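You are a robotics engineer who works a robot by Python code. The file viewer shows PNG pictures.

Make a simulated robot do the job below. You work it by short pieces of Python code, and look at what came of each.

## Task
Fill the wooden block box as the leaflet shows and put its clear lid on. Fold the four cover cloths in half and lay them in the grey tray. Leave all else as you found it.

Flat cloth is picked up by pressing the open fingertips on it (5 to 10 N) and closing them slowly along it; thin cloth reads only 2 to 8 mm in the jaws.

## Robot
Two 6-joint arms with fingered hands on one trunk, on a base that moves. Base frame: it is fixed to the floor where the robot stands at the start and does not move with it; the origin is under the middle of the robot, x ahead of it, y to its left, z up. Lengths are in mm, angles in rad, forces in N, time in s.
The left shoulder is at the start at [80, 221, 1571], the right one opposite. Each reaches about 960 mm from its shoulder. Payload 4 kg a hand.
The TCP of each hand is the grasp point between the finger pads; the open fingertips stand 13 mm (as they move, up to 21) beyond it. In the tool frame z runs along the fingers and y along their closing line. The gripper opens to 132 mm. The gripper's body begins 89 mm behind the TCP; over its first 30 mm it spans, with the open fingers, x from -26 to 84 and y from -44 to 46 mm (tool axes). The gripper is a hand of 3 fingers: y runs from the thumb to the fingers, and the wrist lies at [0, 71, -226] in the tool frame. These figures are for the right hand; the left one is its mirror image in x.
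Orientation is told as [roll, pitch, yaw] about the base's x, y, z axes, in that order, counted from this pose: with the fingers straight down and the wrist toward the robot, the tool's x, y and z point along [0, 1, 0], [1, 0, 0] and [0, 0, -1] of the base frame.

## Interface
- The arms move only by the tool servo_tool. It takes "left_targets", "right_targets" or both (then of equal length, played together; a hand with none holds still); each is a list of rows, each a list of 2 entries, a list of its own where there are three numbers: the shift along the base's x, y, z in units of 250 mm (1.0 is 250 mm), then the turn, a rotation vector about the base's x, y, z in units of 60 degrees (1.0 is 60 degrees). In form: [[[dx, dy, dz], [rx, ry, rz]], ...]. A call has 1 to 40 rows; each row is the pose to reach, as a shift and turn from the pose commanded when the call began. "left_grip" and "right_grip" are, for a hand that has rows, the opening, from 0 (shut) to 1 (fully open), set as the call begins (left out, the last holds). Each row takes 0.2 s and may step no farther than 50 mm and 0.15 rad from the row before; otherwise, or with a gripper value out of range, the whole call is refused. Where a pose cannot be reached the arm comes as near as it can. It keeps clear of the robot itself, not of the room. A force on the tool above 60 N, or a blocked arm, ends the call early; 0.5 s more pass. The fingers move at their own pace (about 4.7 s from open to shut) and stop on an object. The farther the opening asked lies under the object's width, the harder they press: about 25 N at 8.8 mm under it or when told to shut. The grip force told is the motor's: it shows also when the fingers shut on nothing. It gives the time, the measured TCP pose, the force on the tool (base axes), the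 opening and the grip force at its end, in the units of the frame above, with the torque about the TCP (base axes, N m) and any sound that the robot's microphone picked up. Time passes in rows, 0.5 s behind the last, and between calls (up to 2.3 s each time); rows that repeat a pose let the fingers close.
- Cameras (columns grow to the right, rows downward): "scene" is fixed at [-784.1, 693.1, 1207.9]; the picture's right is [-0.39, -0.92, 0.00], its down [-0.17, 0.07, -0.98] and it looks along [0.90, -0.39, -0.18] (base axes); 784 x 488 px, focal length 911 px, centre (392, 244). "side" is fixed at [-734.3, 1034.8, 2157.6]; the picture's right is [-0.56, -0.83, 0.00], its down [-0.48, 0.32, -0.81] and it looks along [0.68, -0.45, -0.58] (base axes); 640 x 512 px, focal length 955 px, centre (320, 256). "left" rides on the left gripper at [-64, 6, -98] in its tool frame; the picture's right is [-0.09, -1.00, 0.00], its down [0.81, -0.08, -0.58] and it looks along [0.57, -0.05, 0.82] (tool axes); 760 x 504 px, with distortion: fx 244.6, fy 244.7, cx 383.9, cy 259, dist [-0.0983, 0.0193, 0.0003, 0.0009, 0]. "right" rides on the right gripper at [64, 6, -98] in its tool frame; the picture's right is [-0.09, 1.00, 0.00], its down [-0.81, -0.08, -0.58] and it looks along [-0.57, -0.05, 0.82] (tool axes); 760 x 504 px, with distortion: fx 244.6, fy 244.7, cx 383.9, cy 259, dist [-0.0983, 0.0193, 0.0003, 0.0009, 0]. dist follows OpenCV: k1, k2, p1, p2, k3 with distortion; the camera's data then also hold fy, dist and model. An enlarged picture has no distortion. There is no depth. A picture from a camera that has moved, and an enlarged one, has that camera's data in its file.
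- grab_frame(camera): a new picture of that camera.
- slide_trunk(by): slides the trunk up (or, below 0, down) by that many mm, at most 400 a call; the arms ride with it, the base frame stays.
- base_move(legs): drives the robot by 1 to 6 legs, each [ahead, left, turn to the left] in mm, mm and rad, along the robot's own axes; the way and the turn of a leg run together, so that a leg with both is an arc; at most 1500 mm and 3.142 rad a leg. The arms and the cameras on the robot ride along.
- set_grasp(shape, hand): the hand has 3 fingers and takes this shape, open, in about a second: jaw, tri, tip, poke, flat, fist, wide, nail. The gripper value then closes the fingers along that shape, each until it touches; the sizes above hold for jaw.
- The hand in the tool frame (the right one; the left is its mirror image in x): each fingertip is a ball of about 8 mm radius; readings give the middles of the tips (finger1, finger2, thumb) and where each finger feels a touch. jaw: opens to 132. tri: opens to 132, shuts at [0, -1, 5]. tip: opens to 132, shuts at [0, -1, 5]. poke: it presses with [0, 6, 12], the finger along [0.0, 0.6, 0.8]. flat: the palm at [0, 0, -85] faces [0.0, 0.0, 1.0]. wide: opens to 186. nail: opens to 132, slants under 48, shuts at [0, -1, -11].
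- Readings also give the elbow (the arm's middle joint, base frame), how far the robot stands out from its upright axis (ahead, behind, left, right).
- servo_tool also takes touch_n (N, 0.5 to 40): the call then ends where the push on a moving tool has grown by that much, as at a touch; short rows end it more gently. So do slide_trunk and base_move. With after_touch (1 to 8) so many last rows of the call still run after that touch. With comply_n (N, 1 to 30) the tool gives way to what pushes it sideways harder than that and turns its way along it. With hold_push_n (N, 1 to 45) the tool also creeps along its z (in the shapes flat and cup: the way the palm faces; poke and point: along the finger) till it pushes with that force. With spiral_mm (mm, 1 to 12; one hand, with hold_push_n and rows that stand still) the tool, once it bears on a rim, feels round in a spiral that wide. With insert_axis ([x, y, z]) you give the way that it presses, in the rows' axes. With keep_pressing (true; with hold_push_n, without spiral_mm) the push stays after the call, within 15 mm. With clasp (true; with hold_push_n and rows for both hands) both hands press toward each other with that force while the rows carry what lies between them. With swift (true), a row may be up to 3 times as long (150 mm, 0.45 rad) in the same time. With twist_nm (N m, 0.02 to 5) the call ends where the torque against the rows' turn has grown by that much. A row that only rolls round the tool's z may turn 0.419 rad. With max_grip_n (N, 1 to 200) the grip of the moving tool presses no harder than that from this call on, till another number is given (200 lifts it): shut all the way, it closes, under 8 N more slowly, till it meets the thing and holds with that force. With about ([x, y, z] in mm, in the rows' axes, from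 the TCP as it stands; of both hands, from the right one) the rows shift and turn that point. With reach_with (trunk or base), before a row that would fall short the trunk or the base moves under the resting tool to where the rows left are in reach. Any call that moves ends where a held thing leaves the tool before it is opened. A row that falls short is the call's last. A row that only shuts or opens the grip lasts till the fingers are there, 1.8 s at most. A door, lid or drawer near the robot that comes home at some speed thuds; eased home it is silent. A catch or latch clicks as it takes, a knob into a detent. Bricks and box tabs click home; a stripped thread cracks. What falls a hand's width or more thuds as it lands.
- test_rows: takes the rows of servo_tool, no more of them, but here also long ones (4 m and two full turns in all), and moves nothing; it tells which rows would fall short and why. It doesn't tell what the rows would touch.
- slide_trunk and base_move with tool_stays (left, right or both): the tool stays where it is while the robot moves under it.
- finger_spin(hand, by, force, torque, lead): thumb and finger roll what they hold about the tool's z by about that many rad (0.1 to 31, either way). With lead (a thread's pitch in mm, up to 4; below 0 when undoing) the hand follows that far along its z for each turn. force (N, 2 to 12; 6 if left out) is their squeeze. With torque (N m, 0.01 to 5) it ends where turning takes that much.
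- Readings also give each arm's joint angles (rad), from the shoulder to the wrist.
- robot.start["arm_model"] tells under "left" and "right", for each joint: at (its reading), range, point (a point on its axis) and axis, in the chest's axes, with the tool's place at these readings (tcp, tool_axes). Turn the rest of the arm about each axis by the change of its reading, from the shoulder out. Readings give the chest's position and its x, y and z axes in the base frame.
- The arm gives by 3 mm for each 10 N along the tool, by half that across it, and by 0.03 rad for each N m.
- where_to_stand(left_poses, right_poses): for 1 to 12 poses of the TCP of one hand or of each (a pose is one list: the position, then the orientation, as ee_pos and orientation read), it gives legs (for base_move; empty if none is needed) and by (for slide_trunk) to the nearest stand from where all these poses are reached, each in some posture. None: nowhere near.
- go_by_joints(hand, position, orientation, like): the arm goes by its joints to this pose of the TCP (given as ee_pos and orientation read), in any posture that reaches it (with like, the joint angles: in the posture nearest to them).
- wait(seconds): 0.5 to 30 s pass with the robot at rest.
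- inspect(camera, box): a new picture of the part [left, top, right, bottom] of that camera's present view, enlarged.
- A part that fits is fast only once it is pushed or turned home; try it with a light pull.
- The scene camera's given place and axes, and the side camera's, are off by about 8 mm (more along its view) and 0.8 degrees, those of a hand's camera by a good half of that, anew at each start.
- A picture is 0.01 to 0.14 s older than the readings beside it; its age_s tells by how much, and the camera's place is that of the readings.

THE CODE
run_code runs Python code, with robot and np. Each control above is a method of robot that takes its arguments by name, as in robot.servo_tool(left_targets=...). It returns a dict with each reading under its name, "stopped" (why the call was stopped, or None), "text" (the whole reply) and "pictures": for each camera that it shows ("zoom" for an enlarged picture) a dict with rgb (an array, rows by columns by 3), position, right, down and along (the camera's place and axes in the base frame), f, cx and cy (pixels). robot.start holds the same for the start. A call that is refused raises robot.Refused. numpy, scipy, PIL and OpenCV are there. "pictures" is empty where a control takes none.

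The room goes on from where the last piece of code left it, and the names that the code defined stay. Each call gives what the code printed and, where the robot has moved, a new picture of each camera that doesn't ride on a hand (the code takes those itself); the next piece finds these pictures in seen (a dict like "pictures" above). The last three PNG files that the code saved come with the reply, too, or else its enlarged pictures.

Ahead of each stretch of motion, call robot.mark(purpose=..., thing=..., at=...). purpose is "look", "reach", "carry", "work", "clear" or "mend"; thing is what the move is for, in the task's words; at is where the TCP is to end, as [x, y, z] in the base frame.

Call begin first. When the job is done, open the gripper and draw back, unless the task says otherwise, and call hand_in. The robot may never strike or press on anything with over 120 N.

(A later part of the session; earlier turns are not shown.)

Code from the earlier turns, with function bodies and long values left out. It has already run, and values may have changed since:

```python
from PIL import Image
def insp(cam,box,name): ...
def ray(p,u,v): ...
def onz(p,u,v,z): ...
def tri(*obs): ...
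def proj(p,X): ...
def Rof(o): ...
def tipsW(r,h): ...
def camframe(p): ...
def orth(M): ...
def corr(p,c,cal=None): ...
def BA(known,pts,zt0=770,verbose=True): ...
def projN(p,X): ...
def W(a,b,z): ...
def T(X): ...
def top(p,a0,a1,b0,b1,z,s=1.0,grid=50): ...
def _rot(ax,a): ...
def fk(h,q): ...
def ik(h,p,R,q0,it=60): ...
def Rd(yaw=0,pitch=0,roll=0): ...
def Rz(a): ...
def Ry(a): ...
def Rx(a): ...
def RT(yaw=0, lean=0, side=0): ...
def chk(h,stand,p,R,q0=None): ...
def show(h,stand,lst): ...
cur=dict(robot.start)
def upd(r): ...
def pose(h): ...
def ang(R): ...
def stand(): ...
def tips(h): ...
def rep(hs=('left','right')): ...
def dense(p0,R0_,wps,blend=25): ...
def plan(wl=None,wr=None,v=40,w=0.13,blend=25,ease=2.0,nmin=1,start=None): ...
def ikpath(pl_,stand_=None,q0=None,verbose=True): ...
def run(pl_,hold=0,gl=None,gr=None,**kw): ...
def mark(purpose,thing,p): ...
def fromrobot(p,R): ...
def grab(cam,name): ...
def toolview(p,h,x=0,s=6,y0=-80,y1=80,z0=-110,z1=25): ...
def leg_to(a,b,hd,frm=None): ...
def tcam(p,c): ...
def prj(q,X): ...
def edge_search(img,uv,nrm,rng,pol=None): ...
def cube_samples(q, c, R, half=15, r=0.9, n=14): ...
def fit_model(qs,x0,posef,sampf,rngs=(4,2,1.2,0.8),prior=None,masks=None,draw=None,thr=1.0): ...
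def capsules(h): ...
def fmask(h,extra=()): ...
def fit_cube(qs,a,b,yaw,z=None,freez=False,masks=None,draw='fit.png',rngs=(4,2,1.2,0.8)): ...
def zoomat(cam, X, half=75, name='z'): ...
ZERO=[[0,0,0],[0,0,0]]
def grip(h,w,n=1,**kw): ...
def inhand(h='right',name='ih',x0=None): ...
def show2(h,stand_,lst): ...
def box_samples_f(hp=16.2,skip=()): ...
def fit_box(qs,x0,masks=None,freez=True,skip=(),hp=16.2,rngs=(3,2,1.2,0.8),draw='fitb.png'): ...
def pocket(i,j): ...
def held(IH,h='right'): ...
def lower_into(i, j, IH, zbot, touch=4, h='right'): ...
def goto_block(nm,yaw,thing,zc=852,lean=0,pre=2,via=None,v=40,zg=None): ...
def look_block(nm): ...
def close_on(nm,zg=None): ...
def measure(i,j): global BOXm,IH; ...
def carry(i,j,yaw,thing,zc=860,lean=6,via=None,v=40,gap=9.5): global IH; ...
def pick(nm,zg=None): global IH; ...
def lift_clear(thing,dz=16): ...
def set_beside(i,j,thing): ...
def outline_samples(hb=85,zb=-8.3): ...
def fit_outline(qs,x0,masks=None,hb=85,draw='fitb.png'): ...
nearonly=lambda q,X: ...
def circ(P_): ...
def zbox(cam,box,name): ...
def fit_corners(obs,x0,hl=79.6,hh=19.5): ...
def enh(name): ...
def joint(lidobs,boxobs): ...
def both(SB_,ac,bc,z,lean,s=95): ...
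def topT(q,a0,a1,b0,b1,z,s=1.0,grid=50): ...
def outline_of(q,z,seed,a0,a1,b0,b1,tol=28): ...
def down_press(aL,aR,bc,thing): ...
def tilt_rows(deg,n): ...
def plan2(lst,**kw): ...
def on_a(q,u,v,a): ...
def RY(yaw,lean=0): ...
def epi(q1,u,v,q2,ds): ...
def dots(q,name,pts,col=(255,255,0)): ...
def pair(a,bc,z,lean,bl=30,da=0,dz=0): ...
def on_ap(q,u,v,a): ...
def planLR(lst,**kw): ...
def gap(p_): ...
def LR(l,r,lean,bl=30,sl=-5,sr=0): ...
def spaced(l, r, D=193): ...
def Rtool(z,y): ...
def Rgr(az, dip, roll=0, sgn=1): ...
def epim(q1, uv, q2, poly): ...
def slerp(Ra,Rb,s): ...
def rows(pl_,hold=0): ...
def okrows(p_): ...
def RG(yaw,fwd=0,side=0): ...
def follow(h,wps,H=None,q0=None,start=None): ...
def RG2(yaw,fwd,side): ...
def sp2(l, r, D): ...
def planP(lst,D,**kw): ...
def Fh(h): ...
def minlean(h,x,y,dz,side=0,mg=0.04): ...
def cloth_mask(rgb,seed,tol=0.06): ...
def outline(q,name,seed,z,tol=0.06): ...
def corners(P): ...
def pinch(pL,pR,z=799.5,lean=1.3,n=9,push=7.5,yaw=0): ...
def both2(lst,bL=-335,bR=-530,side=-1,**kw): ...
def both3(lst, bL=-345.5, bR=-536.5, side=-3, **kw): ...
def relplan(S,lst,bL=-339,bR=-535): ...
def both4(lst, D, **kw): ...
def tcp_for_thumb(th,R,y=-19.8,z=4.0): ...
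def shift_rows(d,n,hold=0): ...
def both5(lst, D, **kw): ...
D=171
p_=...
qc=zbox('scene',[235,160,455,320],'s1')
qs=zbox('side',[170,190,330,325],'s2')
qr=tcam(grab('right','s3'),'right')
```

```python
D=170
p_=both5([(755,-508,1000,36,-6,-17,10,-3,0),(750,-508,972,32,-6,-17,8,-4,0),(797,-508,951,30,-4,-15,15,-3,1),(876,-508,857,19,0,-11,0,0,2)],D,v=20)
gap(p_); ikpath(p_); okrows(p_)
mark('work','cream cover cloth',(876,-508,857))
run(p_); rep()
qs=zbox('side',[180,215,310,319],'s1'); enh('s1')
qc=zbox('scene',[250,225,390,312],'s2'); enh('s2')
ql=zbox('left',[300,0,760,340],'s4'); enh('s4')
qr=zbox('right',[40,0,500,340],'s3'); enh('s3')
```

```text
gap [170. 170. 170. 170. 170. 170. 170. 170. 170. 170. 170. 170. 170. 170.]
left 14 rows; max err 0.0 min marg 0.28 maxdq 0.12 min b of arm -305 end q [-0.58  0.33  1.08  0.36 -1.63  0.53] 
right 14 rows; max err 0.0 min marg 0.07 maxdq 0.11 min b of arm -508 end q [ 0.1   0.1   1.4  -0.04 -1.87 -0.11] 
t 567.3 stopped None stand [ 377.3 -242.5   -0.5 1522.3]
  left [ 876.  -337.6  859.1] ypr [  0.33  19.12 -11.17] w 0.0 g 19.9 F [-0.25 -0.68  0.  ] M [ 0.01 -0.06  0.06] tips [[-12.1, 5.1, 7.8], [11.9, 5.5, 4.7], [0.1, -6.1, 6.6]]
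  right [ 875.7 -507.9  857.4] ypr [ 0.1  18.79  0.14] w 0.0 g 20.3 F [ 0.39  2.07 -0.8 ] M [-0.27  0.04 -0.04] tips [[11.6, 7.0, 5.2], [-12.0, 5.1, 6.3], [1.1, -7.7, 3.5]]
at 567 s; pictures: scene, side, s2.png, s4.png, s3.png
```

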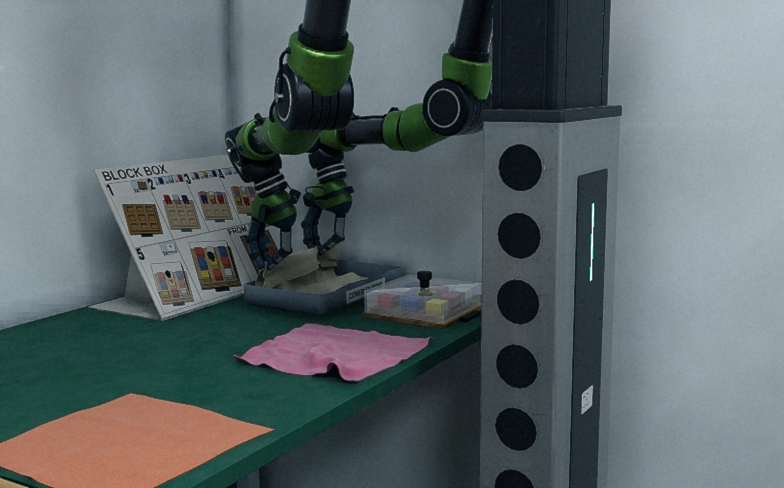

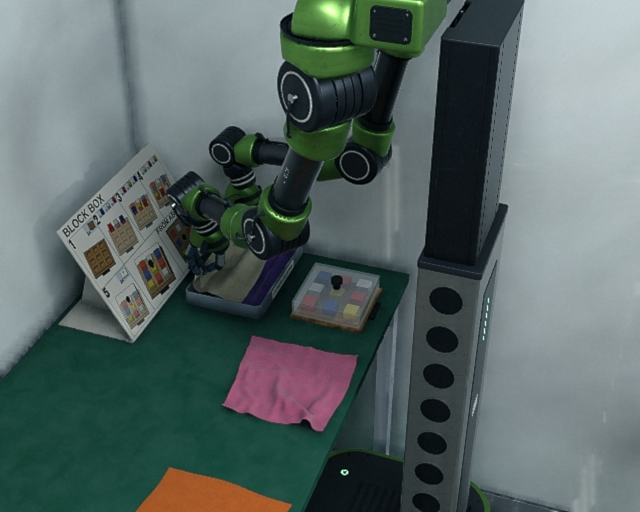

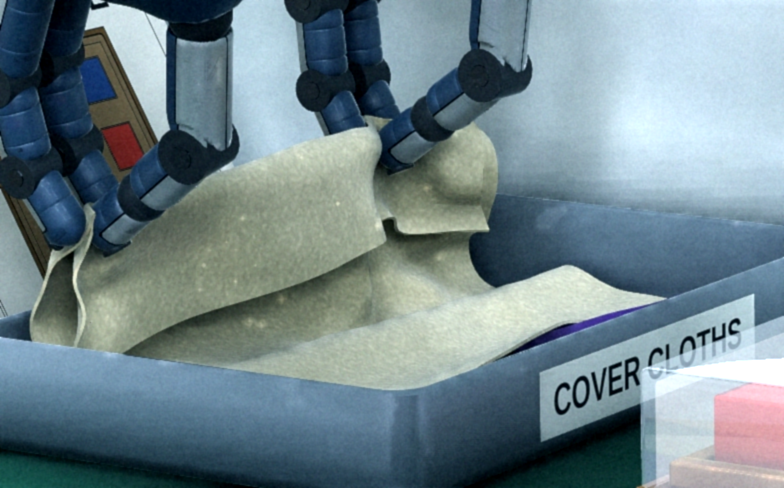

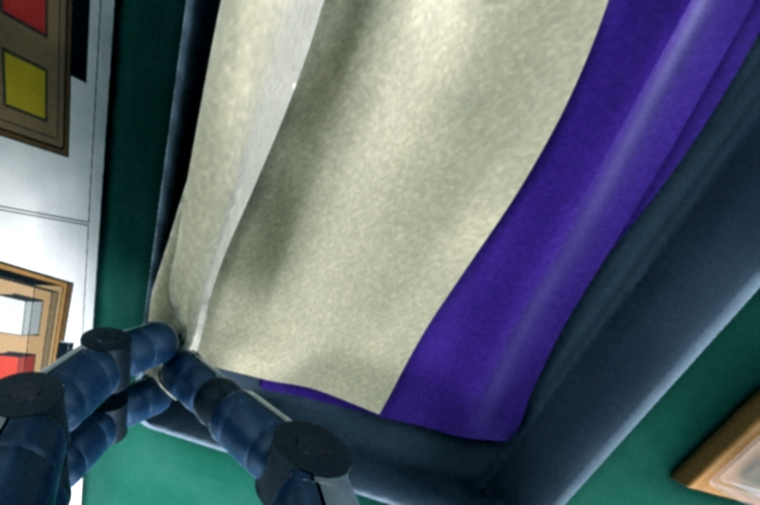

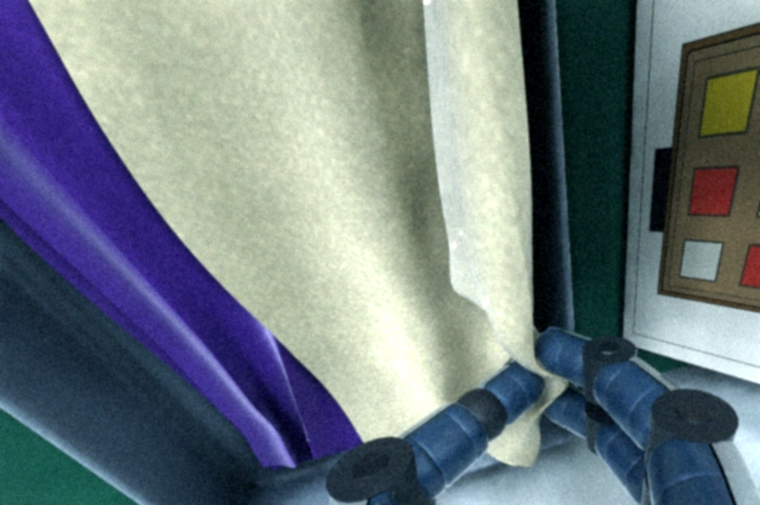

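```python
print('bottom L',[onz(ql,*uv,792).round(0) for uv in [(381,414),(430,325),(520,190),(606,0)]])
print('bottom R',[onz(qr,*uv,z).round(0) for uv,z in [((360,440),794),((270,330),797),((150,205),794),((30,0),793)]])
fe=[(76,346),(125,352),(180,322),(290,287),(385,242)]
for uv in [(198,345),(222,265),(262,170),(323,0)]: print('flap',epim(ql,uv,qc,fe))
for uv in [(425,0),(437,170),(452,288)]: print('flapR',epim(qr,uv,qc,fe))
print('R corner',[onz(qc,488,230,z).round(0) for z in (820,825,830)])
Image.open('s1.png').save('s5.png')
```

```text
bottom L [array([ 777., -322.,  792.]), array([ 775., -369.,  792.]), array([ 769., -424.,  792.]), array([ 773., -476.,  792.])]
bottom R [array([ 783., -558.,  794.]), array([ 777., -489.,  797.]), array([ 766., -443.,  794.]), array([ 770., -398.,  793.])]
flap (array([ 875.4, -338.2,  808.6]), 0.1)
flap (array([ 872.1, -378.1,  810.7]), 0.1)
flap (array([ 864.2, -415.6,  813.8]), 0.2)
flap (array([ 858. , -460.9,  819.5]), 0.2)
flapR (array([ 865.2, -402.8,  813.2]), 0.2)
flapR (array([ 857.4, -441. ,  817.8]), 0.2)
flapR (array([ 852.8, -477.1,  823.4]), 0.8)
R corner [array([ 841., -526.,  820.]), array([ 828., -506.,  825.]), array([ 814., -486.,  830.])]
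at 567 s; pictures: s5.png
```

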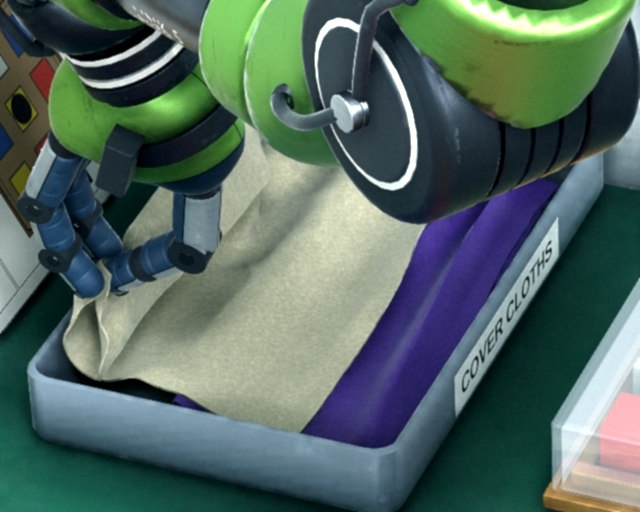

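```python
D=169.5
p_=both5([(842,-508,857,16,0,-11,15,-5,7),(811,-508,843,12,0,-11,5,-15,10),(813,-508,829,9,0,-11,5,-15,14),(831,-508,809,4,0,-9,0,3,0)],D,v=11)
gap(p_); ikpath(p_); okrows(p_)
mark('work','cream cover cloth',(831,-508,809))
run(p_); rep()
qs=zbox('side',[180,215,310,319],'s1'); enh('s1')
ql=zbox('left',[200,40,600,320],'s2'); enh('s2')
qr=zbox('right',[170,60,570,340],'s3'); enh('s3')
```

```text
gap [170. 170. 170. 170. 170. 169. 169. 169. 169. 170. 169. 169. 169. 169. 169. 170.]
left 16 rows; max err 0.0 min marg 0.27 maxdq 0.12 min b of arm -311 end q [-0.57  0.52  0.61  0.44 -1.61  0.44] 
right 16 rows; max err 0.0 min marg 0.05 maxdq 0.08 min b of arm -508 end q [ 0.09  0.2   1.11 -0.06 -1.94 -0.11] 
t 571.1 stopped None stand [ 377.3 -242.6   -0.5 1522.3]
  left [ 833.8 -338.8  809.4] ypr [-0.15  3.92 -8.87] w 0.0 g 20.0 F [-0.22  0.04  1.  ] M [-0.12  0.02  0.04] tips [[-12.3, 4.5, 5.9], [12.0, 3.7, 4.7], [0.4, -5.3, 5.3]]
  right [ 830.9 -508.2  809.2] ypr [-0.22  4.07  0.1 ] w 0.0 g 20.0 F [0.01 2.22 0.5 ] M [-0.27  0.02  0.02] tips [[11.6, 7.0, 5.2], [-12.0, 5.1, 6.3], [1.1, -7.7, 3.5]]
at 571 s; pictures: scene, side, s1.png, s2.png, s3.png
```

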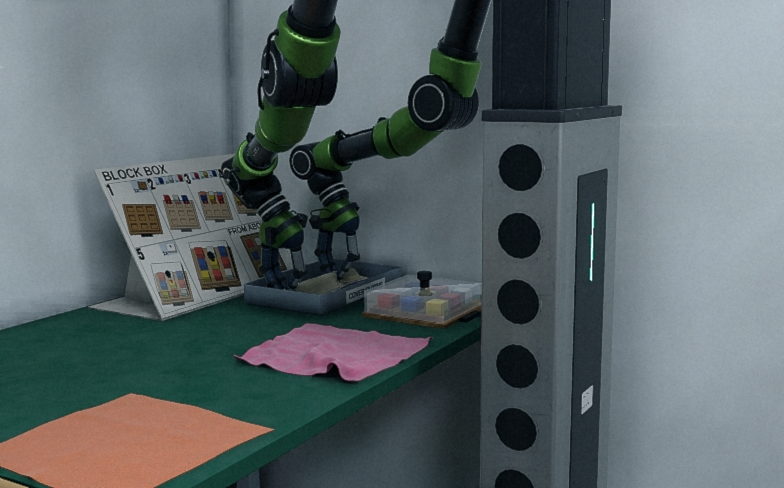

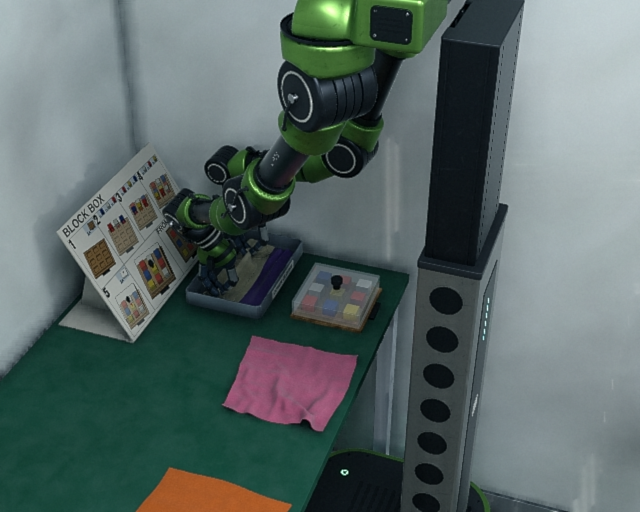

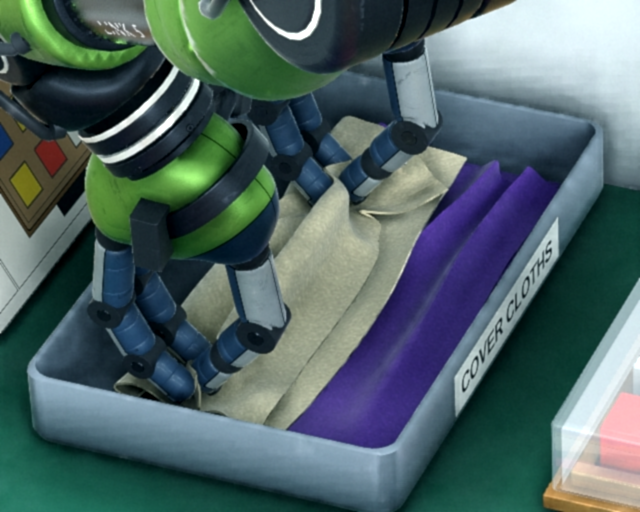

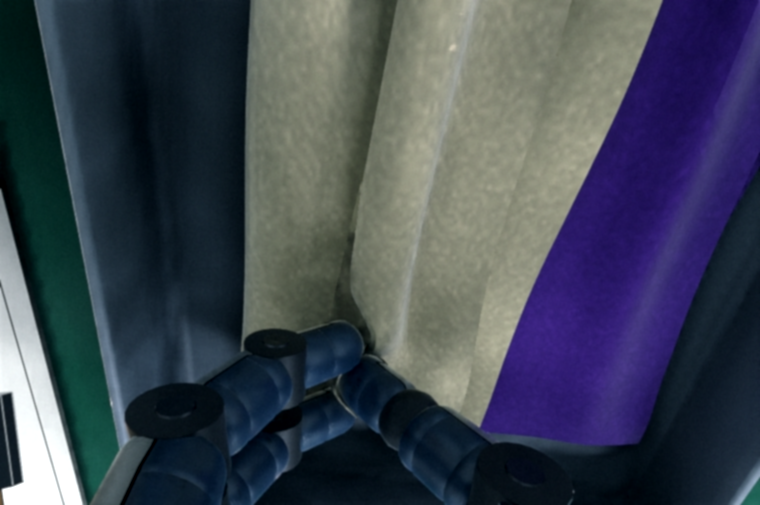

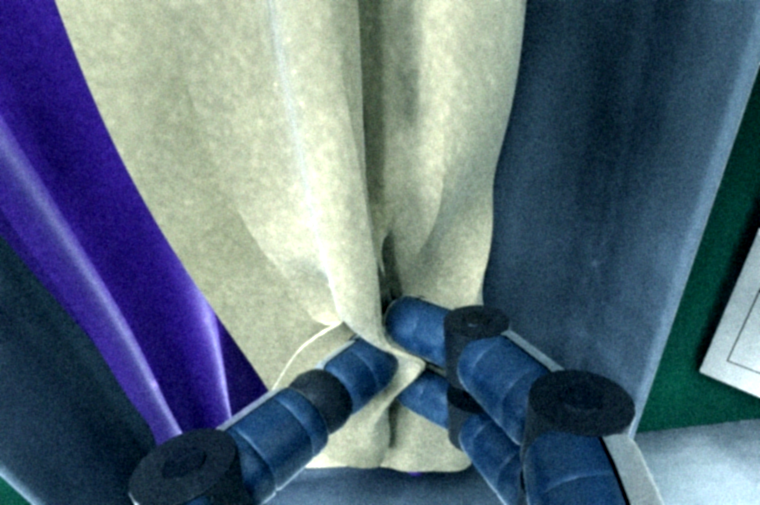

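```python
pl,Rl=pose('left'); pr,Rr=pose('right')
mark('clear','cream cover cloth',(pr[0]-5,pr[1],865))
upd(robot.servo_tool(left_targets=shift_rows((-5,0,0),4,1),right_targets=shift_rows((-5,0,0),4,1),left_grip=26/132,right_grip=26/132)); rep()
p_=plan(wl=[((pl[0]-6,-330,862),RT(0,15,-4),0)],wr=[((pr[0]-6,-522,862),RT(0,16,0),0)],v=18,ease=2); gap(p_); ikpath(p_); okrows(p_); run(p_); rep()
qs=zbox('side',[180,215,310,319],'s1'); enh('s1')
ql=zbox('left',[230,0,610,270],'s2'); enh('s2')
qr=zbox('right',[150,0,530,290],'s3'); enh('s3')
```

```text
t 572.2 stopped None stand [ 377.3 -242.5   -0.5 1522.3]
  left [ 829.  -338.5  809.3] ypr [-0.15  3.92 -8.81] w 27.2 g 0.0 F [0.59 0.81 0.3 ] M [-0.12  0.06  0.02] tips [[-12.2, 21.0, 4.5], [11.5, 21.5, 4.8], [0.1, -21.9, 3.7]]
  right [ 826.  -508.6  809.1] ypr [-0.22  4.07  0.1 ] w 28.0 g 0.0 F [ 0.1   1.16 -0.2 ] M [-0.19  0.04  0.01] tips [[11.8, 21.8, 4.8], [-12.2, 21.2, 5.1], [0.7, -22.2, 3.6]]
gap [172. 176. 181. 187. 191. 192.]
left 6 rows; max err 0.0 min marg 0.24 maxdq 0.14 min b of arm -318 end q [-0.65  0.28  1.17  0.32 -1.77  0.66] 
right 6 rows; max err 0.0 min marg 0.05 maxdq 0.10 min b of arm -522 end q [ 0.15  0.    1.53 -0.07 -1.95 -0.17] 
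t 574.0 stopped None stand [ 377.3 -242.5   -0.5 1522.3]
  left [ 828.3 -330.3  862.2] ypr [-0.05 14.93 -4.05] w 26.8 g 0.0 F [ 0.07 -0.42 -0.3 ] M [ 0.02 -0.02  0.02] tips [[-12.2, 21.0, 4.5], [11.9, 21.3, 4.2], [0.1, -21.9, 3.7]]
  right [ 825.  -521.8  861.8] ypr [ 0.21 16.1  -0.22] w 27.5 g 0.0 F [ 0.29  1.76 -0.7 ] M [-0.3   0.03 -0.05] tips [[12.3, 20.6, 4.7], [-12.2, 21.2, 5.1], [0.7, -22.2, 3.6]]
at 574 s; pictures: scene, side, s1.png, s2.png, s3.png
```

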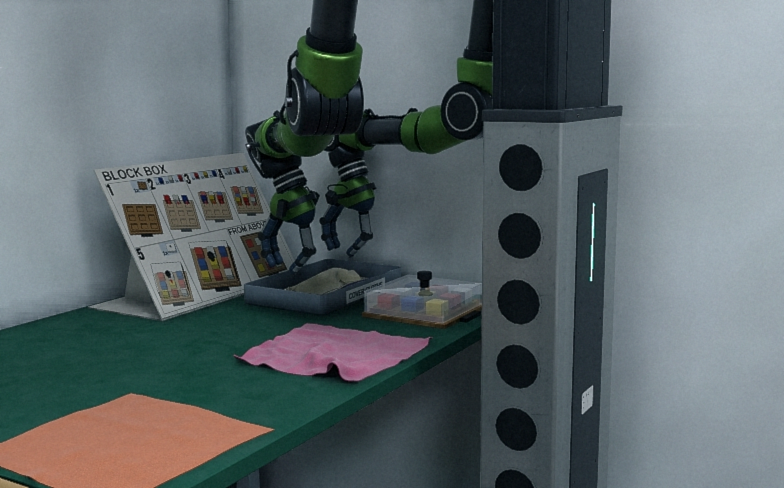

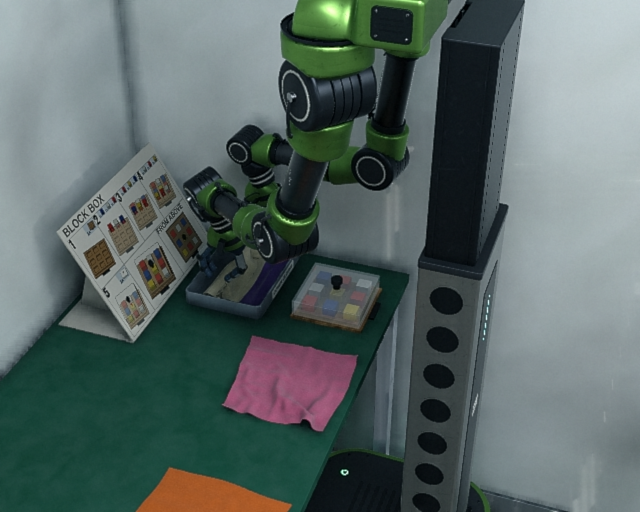

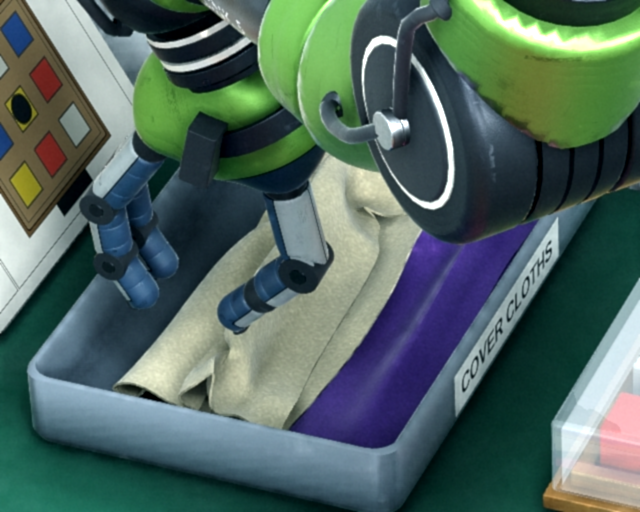

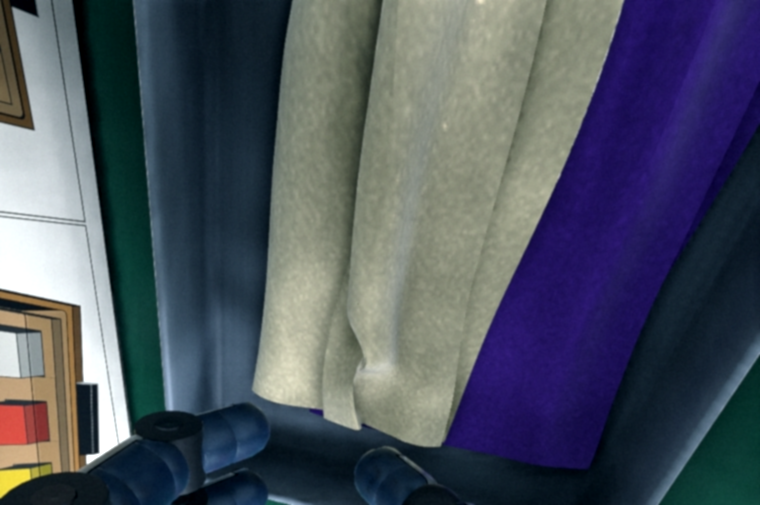

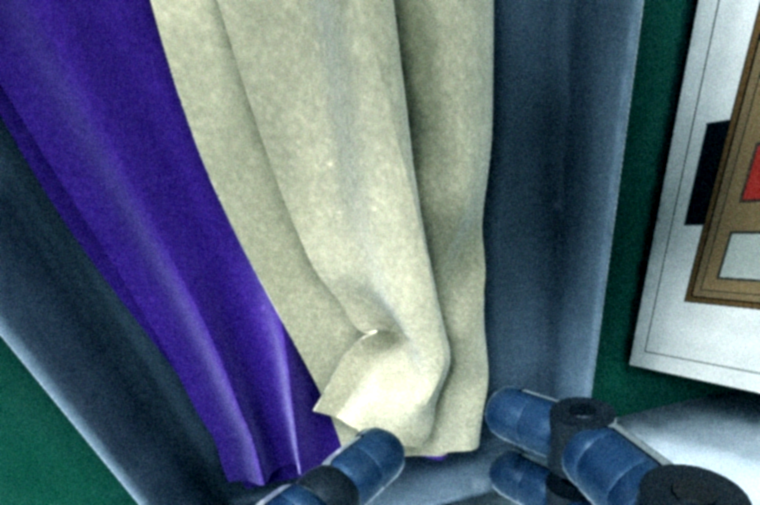

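```python
print('cream: top edge',[onz(ql,*uv,797).round(0)[:2] for uv in [(440,445),(480,260),(545,0)]],[onz(qr,*uv,798).round(0)[:2] for uv in [(218,0),(280,205),(360,330)]],'R top corner',onz(qr,313,410,805).round(0))
print('fold',[onz(ql,*uv,797).round(0)[:2] for uv in [(253,390),(272,200),(292,0)]],[onz(qr,*uv,797).round(0)[:2] for uv in [(494,0),(484,250),(480,447)]])
qc=zbox('scene',[0,370,340,488],'s1')
print('orange nearR',onz(qc,*np.ravel(prj(qc,np.array([455,178,784.]))),784))
P=outline(qc,'s1',(330,260),784.3,0.08); print(corners(P))
for b in (185,200,220,250,280,300,320):
    s=P[(abs(P[:,1]-b)<4)&(P[:,0]<520)]; print(b,s[:,0].mean().round(1) if len(s) else None,end='; ')
print()
for a0_ in (0,30,60):
  for H_ in (1500,1522,1560):
    o=[]
    for h,y in (('left',101),('right',-101)):
        q=np.array([-0.4,-0.1,0,1.5,0.1,-1.3,0.4]) if h=='left' else np.array([-0.4,-0.1,0,1.5,0.1,-1.3,0.4])
        for (a,z,ln) in [(457,764,45),(408,764,45),(423,792,45),(a0_+405,1075,48)]:
            q,e,m,ps=ik(h,np.array([a-a0_-4.5,y,z-H_]),RT(0,ln,0),q,80)
            if h=='right': o.append((round(e),q[[0,1,3,5]].round(2).tolist()))
    print(a0_,H_,o)
```

```text
cream: top edge [array([ 786., -322.]), array([ 792., -392.]), array([ 795., -453.])] [array([ 791., -411.]), array([ 791., -454.]), array([ 806., -498.])] R top corner [ 780. -525.  805.]
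fold [array([ 873., -330.]), array([ 869., -401.]), array([ 866., -451.])] [array([ 866., -411.]), array([ 860., -475.]), array([ 854., -568.])]
orange nearR [455. 178. 784.]
{'nearL': array([392., 337.]), 'nearR': array([ 705., -331.]), 'farL': array([1143.,   63.]), 'farR': array([ 951., -347.])}
185 448.2; 200 425.1; 220 426.6; 250 424.2; 280 428.2; 300 423.8; 320 423.7; 
0 1500 [(0, [-0.42, -0.15, 1.37, -1.15]), (0, [-0.5, -0.26, 1.47, -1.14]), (0, [-0.48, -0.26, 1.56, -1.23]), (0, [-0.53, -0.3, 2.42, -2.0])]
0 1522 [(0, [-0.42, -0.12, 1.27, -1.08]), (0, [-0.5, -0.23, 1.37, -1.07]), (0, [-0.48, -0.23, 1.47, -1.16]), (0, [-0.53, -0.33, 2.37, -1.93])]
0 1560 [(0, [-0.42, -0.05, 1.07, -0.94]), (0, [-0.5, -0.16, 1.18, -0.95]), (0, [-0.48, -0.18, 1.3, -1.04]), (0, [-0.53, -0.36, 2.28, -1.8])]
30 1500 [(0, [-0.47, -0.22, 1.44, -1.15]), (0, [-0.57, -0.32, 1.52, -1.13]), (0, [-0.53, -0.32, 1.61, -1.22]), (0, [-0.53, -0.3, 2.42, -2.0])]
30 1522 [(0, [-0.47, -0.19, 1.34, -1.08]), (0, [-0.57, -0.29, 1.43, -1.06]), (0, [-0.54, -0.3, 1.52, -1.15]), (0, [-0.53, -0.33, 2.37, -1.93])]
30 1560 [(0, [-0.47, -0.12, 1.14, -0.95]), (0, [-0.57, -0.23, 1.24, -0.94]), (0, [-0.54, -0.25, 1.35, -1.04]), (0, [-0.53, -0.36, 2.28, -1.8])]
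60 1500 [(0, [-0.53, -0.28, 1.49, -1.14]), (0, [-0.65, -0.38, 1.56, -1.11]), (0, [-0.61, -0.39, 1.66, -1.2]), (0, [-0.53, -0.3, 2.42, -2.0])]
60 1522 [(0, [-0.53, -0.25, 1.39, -1.07]), (0, [-0.65, -0.35, 1.47, -1.05]), (0, [-0.61, -0.36, 1.57, -1.14]), (0, [-0.53, -0.33, 2.37, -1.93])]
60 1560 [(0, [-0.53, -0.19, 1.21, -0.95]), (0, [-0.65, -0.29, 1.29, -0.93]), (0, [-0.61, -0.31, 1.4, -1.03]), (0, [-0.53, -0.36, 2.28, -1.8])]
at 574 s; pictures: s1.png
```

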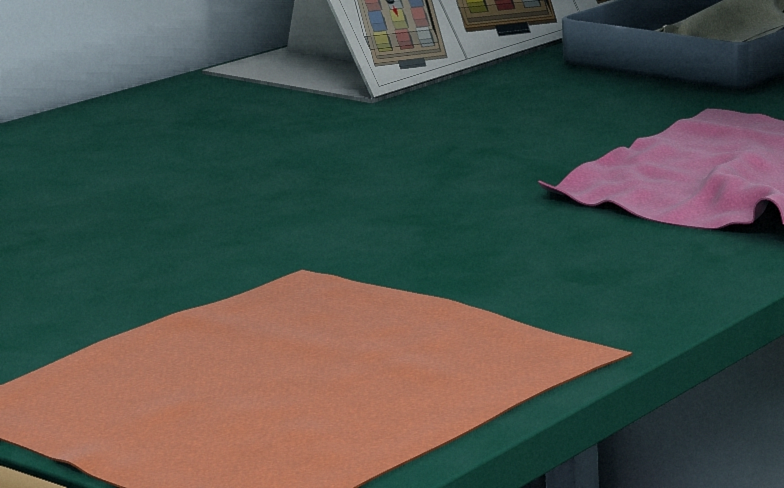

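```python
qr=zbox('right',[290,160,420,275],'s1'); enh('s1')
qc=zbox('scene',[318,260,378,298],'s2'); enh('s2')
qs=zbox('side',[240,238,285,274],'s3'); enh('s3')
```

```text
at 574 s; pictures: s1.png, s2.png, s3.png
```

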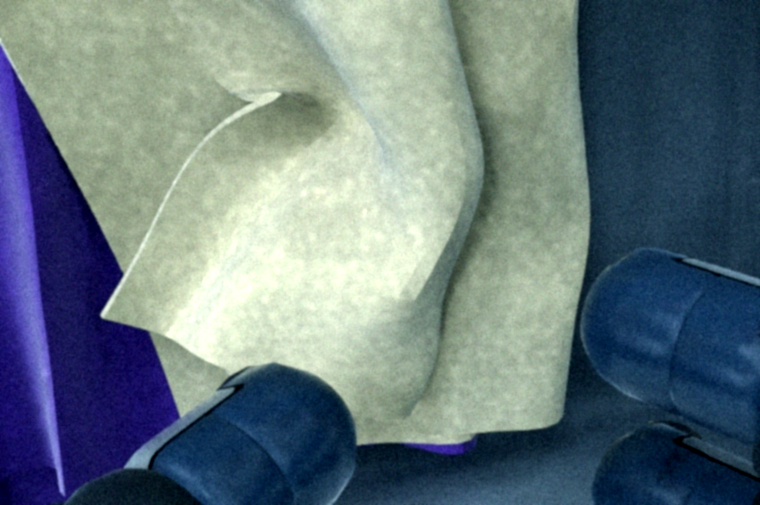

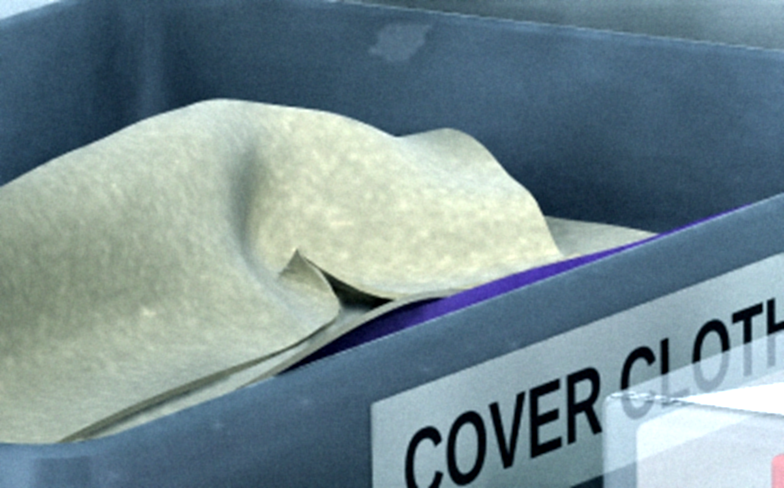

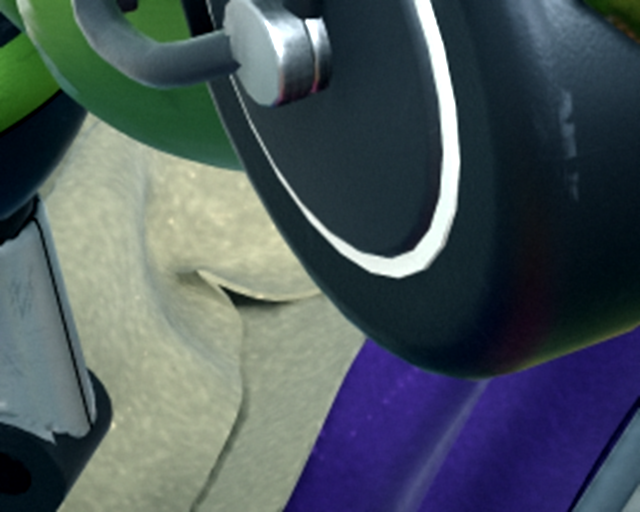

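```python
print([onz(qr,*uv,800).round(0)[:2] for uv in [(103,317),(190,155),(275,95),(165,335),(230,370),(200,260)]])
mark('work','cream cover cloth',(815,-548,808))
Rr_=RT(0,15,-5); th=np.array([791,-524,803.5]); pr_=th-Rr_@np.array([0,-28.5,3.7]); print(pr_)
p_=plan(wl=[((800,-340,835),RT(0,9,0),10),((800,-342,807),RT(0,5,0),0)],wr=[(pr_+[0,0,22],RT(0,15,-3),10),(pr_,Rr_,0)],v=12); gap(p_); ikpath(p_); okrows(p_)
run(p_,gl=2,gr=40)
upd(robot.servo_tool(left_targets=[ZERO]*6,right_targets=[ZERO]*6,hold_push_n=3)); rep(); print(tips('left').round(1),tips('right').round(1))
qr=zbox('right',[270,160,470,295],'s1'); enh('s1')
qc=zbox('scene',[318,260,378,298],'s2'); enh('s2')
```

```text
[array([ 780., -527.]), array([ 799., -505.]), array([ 812., -498.]), array([ 788., -532.]), array([ 796., -541.]), array([ 796., -521.])]
[ 817.57 -523.05  814.41]
gap [191. 189. 187. 185. 184. 183. 182. 182.]
left 8 rows; max err 0.0 min marg 0.24 maxdq 0.11 min b of arm -342 end q [-0.68  0.47  0.69  0.38 -1.66  0.62] 
right 8 rows; max err 0.0 min marg 0.06 maxdq 0.03 min b of arm -521 end q [ 0.1   0.01  1.37 -0.13 -1.82 -0.09] 
t 577.7 stopped None stand [ 377.3 -242.6   -0.5 1522.3]
  left [ 799.8 -341.9  802.5] ypr [0.17 5.1  0.02] w 0.0 g 20.0 F [0.82 0.27 1.  ] M [-0.05  0.11  0.03] tips [[-12.1, 2.0, 4.5], [11.9, 4.5, 4.4], [0.1, 0.4, 1.9]]
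  right [ 818.6 -523.1  809. ] ypr [-0.17 14.93 -4.75] w 41.0 g 0.1 F [-0.18  1.62  1.  ] M [-0.29  0.11 -0.04] tips [[12.2, 28.1, 5.1], [-11.6, 28.4, 4.7], [-0.5, -29.0, 4.5]]
[[ 802.2 -354.   798.2]
 [ 804.7 -330.   798.5]
 [ 800.4 -341.8  800.6]] [[ 847.1 -510.9  810.3]
 [ 847.2 -534.5  812.7]
 [ 791.7 -524.5  797.3]]
at 578 s; pictures: scene, side, s1.png, s2.png
```

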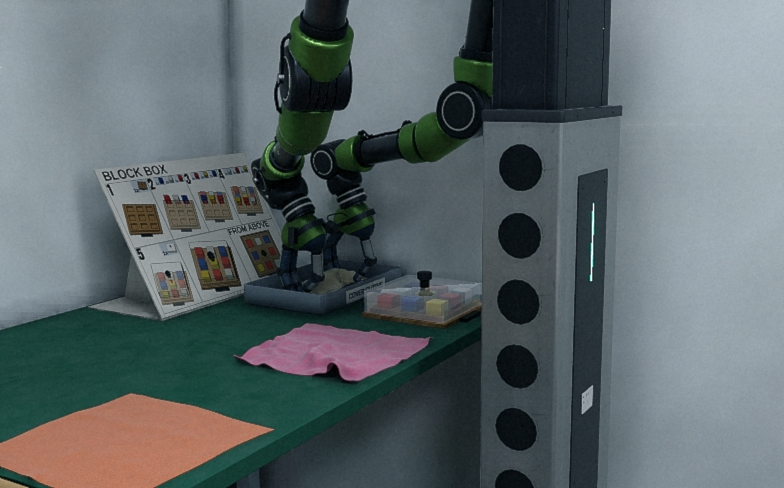

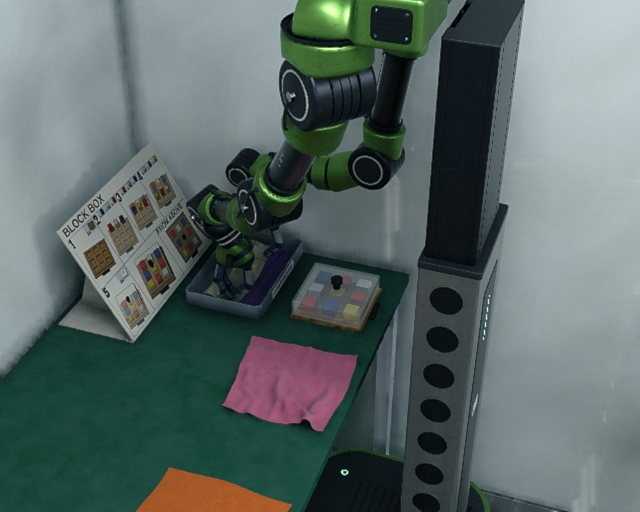

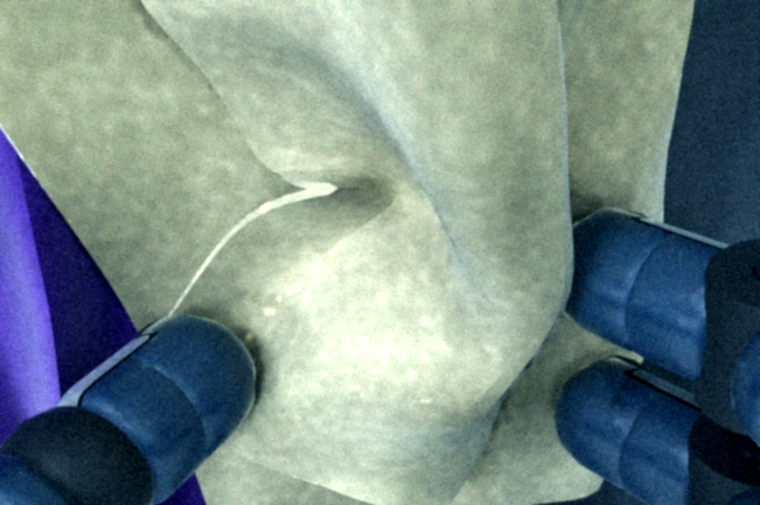

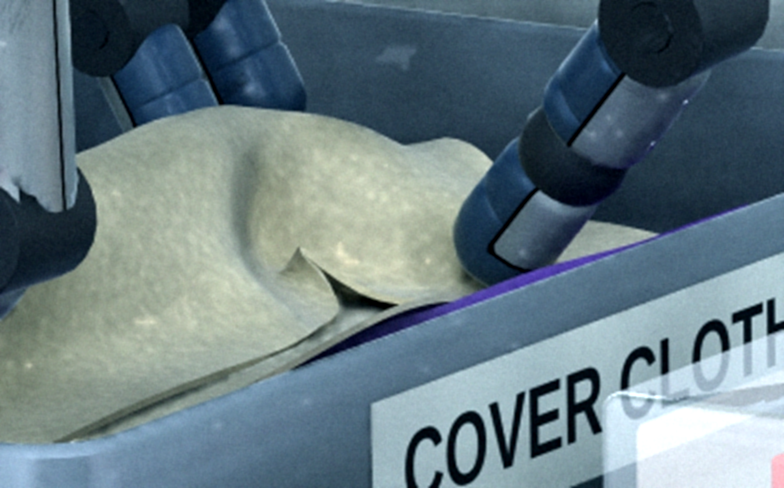

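```python
upd(robot.servo_tool(left_targets=[ZERO]*9,right_targets=shift_rows((1,-25,0),8,1),hold_push_n=2.5)); rep(); print(tips('right').round(1))
qr=zbox('right',[230,100,490,295],'s1'); enh('s1')
qc=zbox('scene',[318,260,378,298],'s2'); enh('s2')
qs=zbox('side',[180,215,310,319],'s3'); enh('s3')
```

```text
t 580.0 stopped None stand [ 377.3 -242.5   -0.5 1522.2]
  left [ 800.1 -342.2  801.2] ypr [0.17 5.21 0.02] w 0.0 g 20.5 F [0.73 0.83 2.6 ] M [-0.08  0.12  0.04] tips [[-12.1, 2.0, 4.5], [11.7, 3.5, 2.9], [0.1, 0.4, 1.9]]
  right [ 820.2 -548.4  808.6] ypr [-0.28 14.81 -4.78] w 40.3 g 0.1 F [0.9  2.43 0.5 ] M [-0.35  0.12 -0.05] tips [[12.2, 28.1, 5.1], [-11.6, 28.4, 4.7], [-0.5, -29.0, 4.5]]
[[ 848.7 -536.2  809.9]
 [ 848.8 -559.9  812.3]
 [ 793.3 -549.8  796.9]]
at 580 s; pictures: scene, side, s1.png, s2.png, s3.png
```

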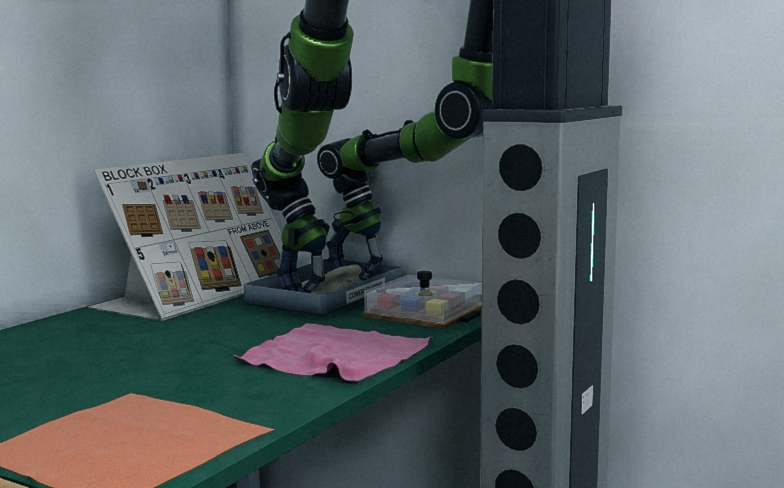

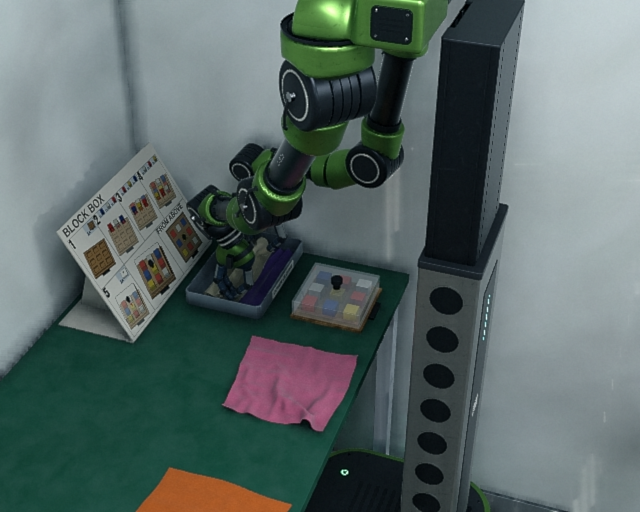

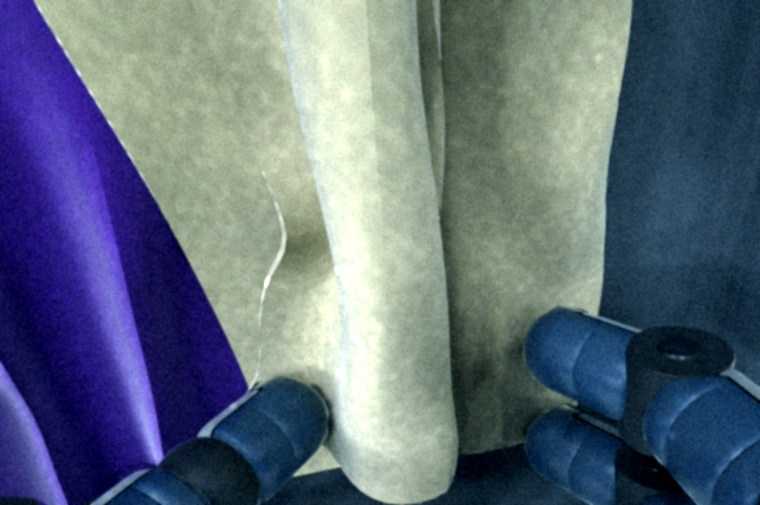

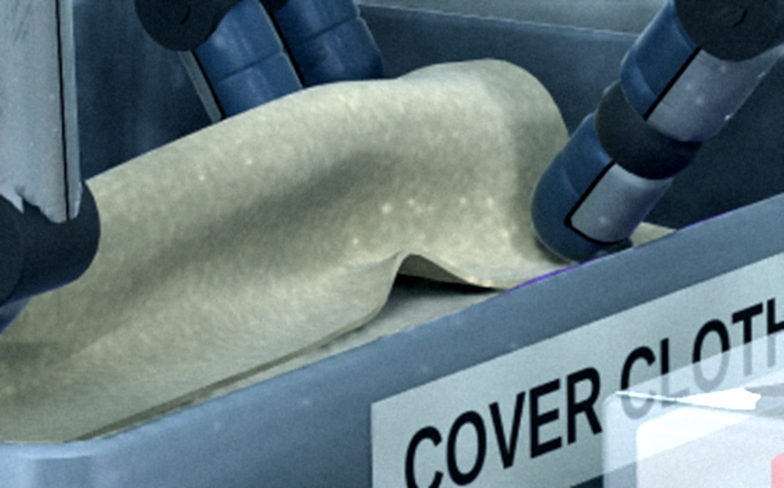

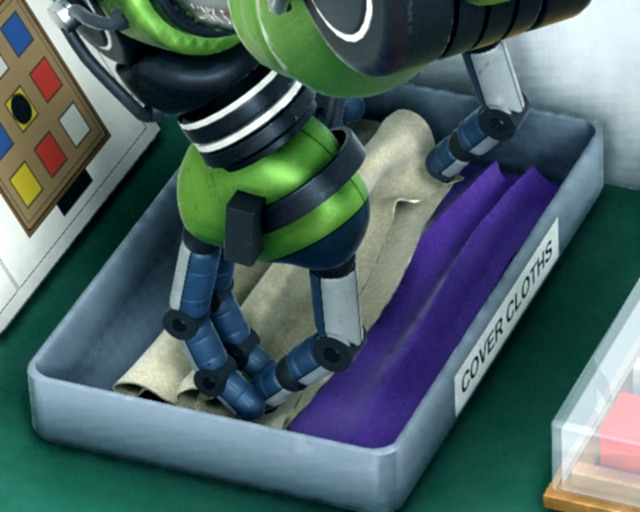

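```python
a0,b0,hd,H=stand()
for dH in (0,-8,-12,-16):
    qq={'left':np.array(cur['left_joint angles']),'right':np.array(cur['right_joint angles'])}
    pp={'left':[(np.array([826,-345,806.]),RT(0,2,0)),(np.array([826,-345,799.]),RT(0,2,0)),(np.array([841,-345,799.]),RT(0,2,0))],
        'right':[(np.array([815,-542,806.]),RT(0,2,-3)),(np.array([815,-542,799.]),RT(0,2,-3)),(np.array([833,-542,799.]),RT(0,2,-3))]}
    print(dH); ikpath(pp,(a0,b0,hd,H+dH),qq)
print('loop',[onz(qr,*uv,815).round(0) for uv in [(280,0),(335,280),(345,470),(415,0),(445,280),(455,470)]],'fold',[onz(qr,*uv,798).round(0) for uv in [(630,0),(603,290)]])
ql=zbox('left',[200,40,600,320],'s2'); enh('s2')
```

```text
0
left 3 rows; max err 23.4 min marg 0.18 maxdq 0.44 min b of arm -343 end q [-0.62  0.63  0.43  0.36 -1.62  0.54] [ 5. 14. 23.]
right 3 rows; max err 0.0 min marg 0.06 maxdq 0.23 min b of arm -533 end q [ 0.14  0.25  1.   -0.14 -1.9  -0.13] 
-8
left 3 rows; max err 18.1 min marg 0.18 maxdq 0.41 min b of arm -345 end q [-0.62  0.63  0.43  0.36 -1.63  0.54] [ 0.  5. 18.]
right 3 rows; max err 0.0 min marg 0.03 maxdq 0.19 min b of arm -533 end q [ 0.14  0.24  1.04 -0.14 -1.93 -0.14] 
-12
left 3 rows; max err 14.3 min marg 0.08 maxdq 0.28 min b of arm -345 end q [-0.62  0.66  0.39  0.36 -1.61  0.54] [ 0.  2. 14.]
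right 3 rows; max err 0.0 min marg 0.02 maxdq 0.20 min b of arm -533 end q [ 0.14  0.24  1.06 -0.14 -1.95 -0.14] 
-16
left 3 rows; max err 8.7 min marg 0.25 maxdq 0.20 min b of arm -345 end q [-0.62  0.72  0.28  0.37 -1.56  0.52] [0. 0. 9.]
right 3 rows; max err 0.0 min marg 0.00 maxdq 0.21 min b of arm -533 end q [ 0.14  0.23  1.08 -0.14 -1.96 -0.14] 
loop [array([ 807., -479.,  815.]), array([ 807., -512.,  815.]), array([ 802., -550.,  815.]), array([ 822., -480.,  815.]), array([ 823., -516.,  815.]), array([ 822., -557.,  815.])] fold [array([ 859., -484.,  798.]), array([ 860., -533.,  798.])]
at 580 s; pictures: s2.png
```

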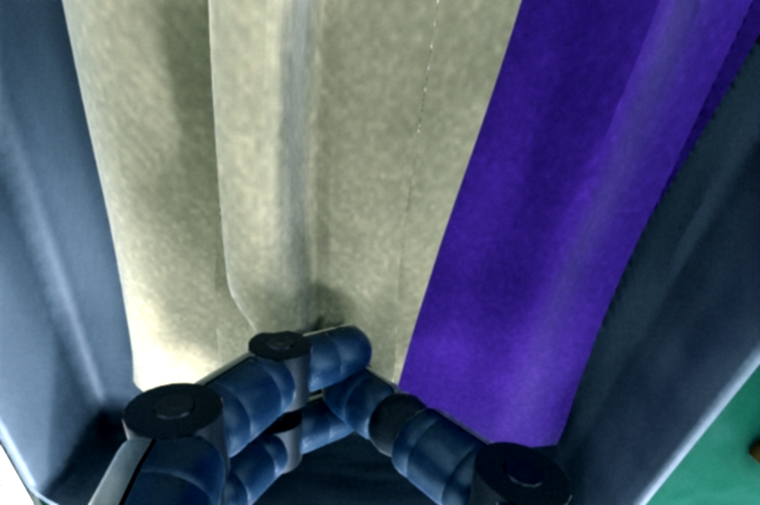

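```python
mark('work','cream cover cloth',(832,-541,802))
R_=RT(0,2.2,-3)
p_=plan(wr=[((818,-545,813),RT(0,11,-4),3),((813,-541,808),RT(0,4,-3),2),((813,-541,804),R_,0)],v=4,w=0.05,ease=1); ikpath(p_); okrows(p_); run(p_,gr=23)
upd(robot.servo_tool(left_targets=[ZERO]*5,right_targets=[ZERO]*5,hold_push_n=3.5)); rep(); print(tips('right').round(1))
qr=zbox('right',[230,100,490,295],'s1'); enh('s1')
upd(robot.servo_tool(left_targets=[ZERO]*9,right_targets=shift_rows((18,0,0),8,1),right_grip=68/132,hold_push_n=3.5)); rep(); print(tips('right').round(1))
qr=zbox('right',[200,60,540,310],'s2'); enh('s2')
qs=zbox('side',[180,215,310,319],'s3'); enh('s3')
```

```text
right 6 rows; max err 0.0 min marg 0.06 maxdq 0.06 min b of arm -534 end q [ 0.15  0.18  1.11 -0.15 -1.94 -0.14] 
t 583.1 stopped None stand [ 377.3 -242.6   -0.5 1522.3]
  left [ 800.1 -342.1  801.1] ypr [0.17 5.21 0.02] w 0.0 g 20.1 F [0.61 0.67 3.2 ] M [-0.06  0.11  0.03] tips [[-12.1, 2.0, 4.5], [12.0, 3.0, 3.4], [0.1, 0.4, 1.9]]
  right [ 812.8 -540.7  802.7] ypr [ 0.21  2.31 -3.37] w 12.0 g 0.1 F [-0.86  1.37  2.8 ] M [-0.24  0.03  0.06] tips [[12.1, 12.9, 4.8], [-12.2, 12.1, 4.9], [0.8, -14.8, 4.5]]
[[ 825.8 -528.8  797.7]
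 [ 825.1 -553.1  799. ]
 [ 798.2 -540.2  797.6]]
t 585.6 stopped None stand [ 377.3 -242.6   -0.5 1522.4]
  left [ 800.6 -342.2  800.9] ypr [0.17 5.21 0.02] w 0.0 g 20.0 F [-0.08  0.06  3.2 ] M [0.   0.04 0.04] tips [[-12.1, 2.0, 4.5], [12.0, 3.0, 3.4], [0.1, 0.4, 1.9]]
  right [ 830.8 -541.3  800.5] ypr [ 0.16  2.13 -3.31] w 35.8 g 0.8 F [-1.09  1.9   6.  ] M [-0.24  0.11  0.02] tips [[12.3, 24.0, 5.5], [-12.1, 25.7, 5.5], [-0.2, -25.9, 3.4]]
[[ 855.  -529.2  795.2]
 [ 856.8 -553.6  796.7]
 [ 805.1 -541.8  796.2]]
at 586 s; pictures: scene, side, s1.png, s2.png, s3.png
```

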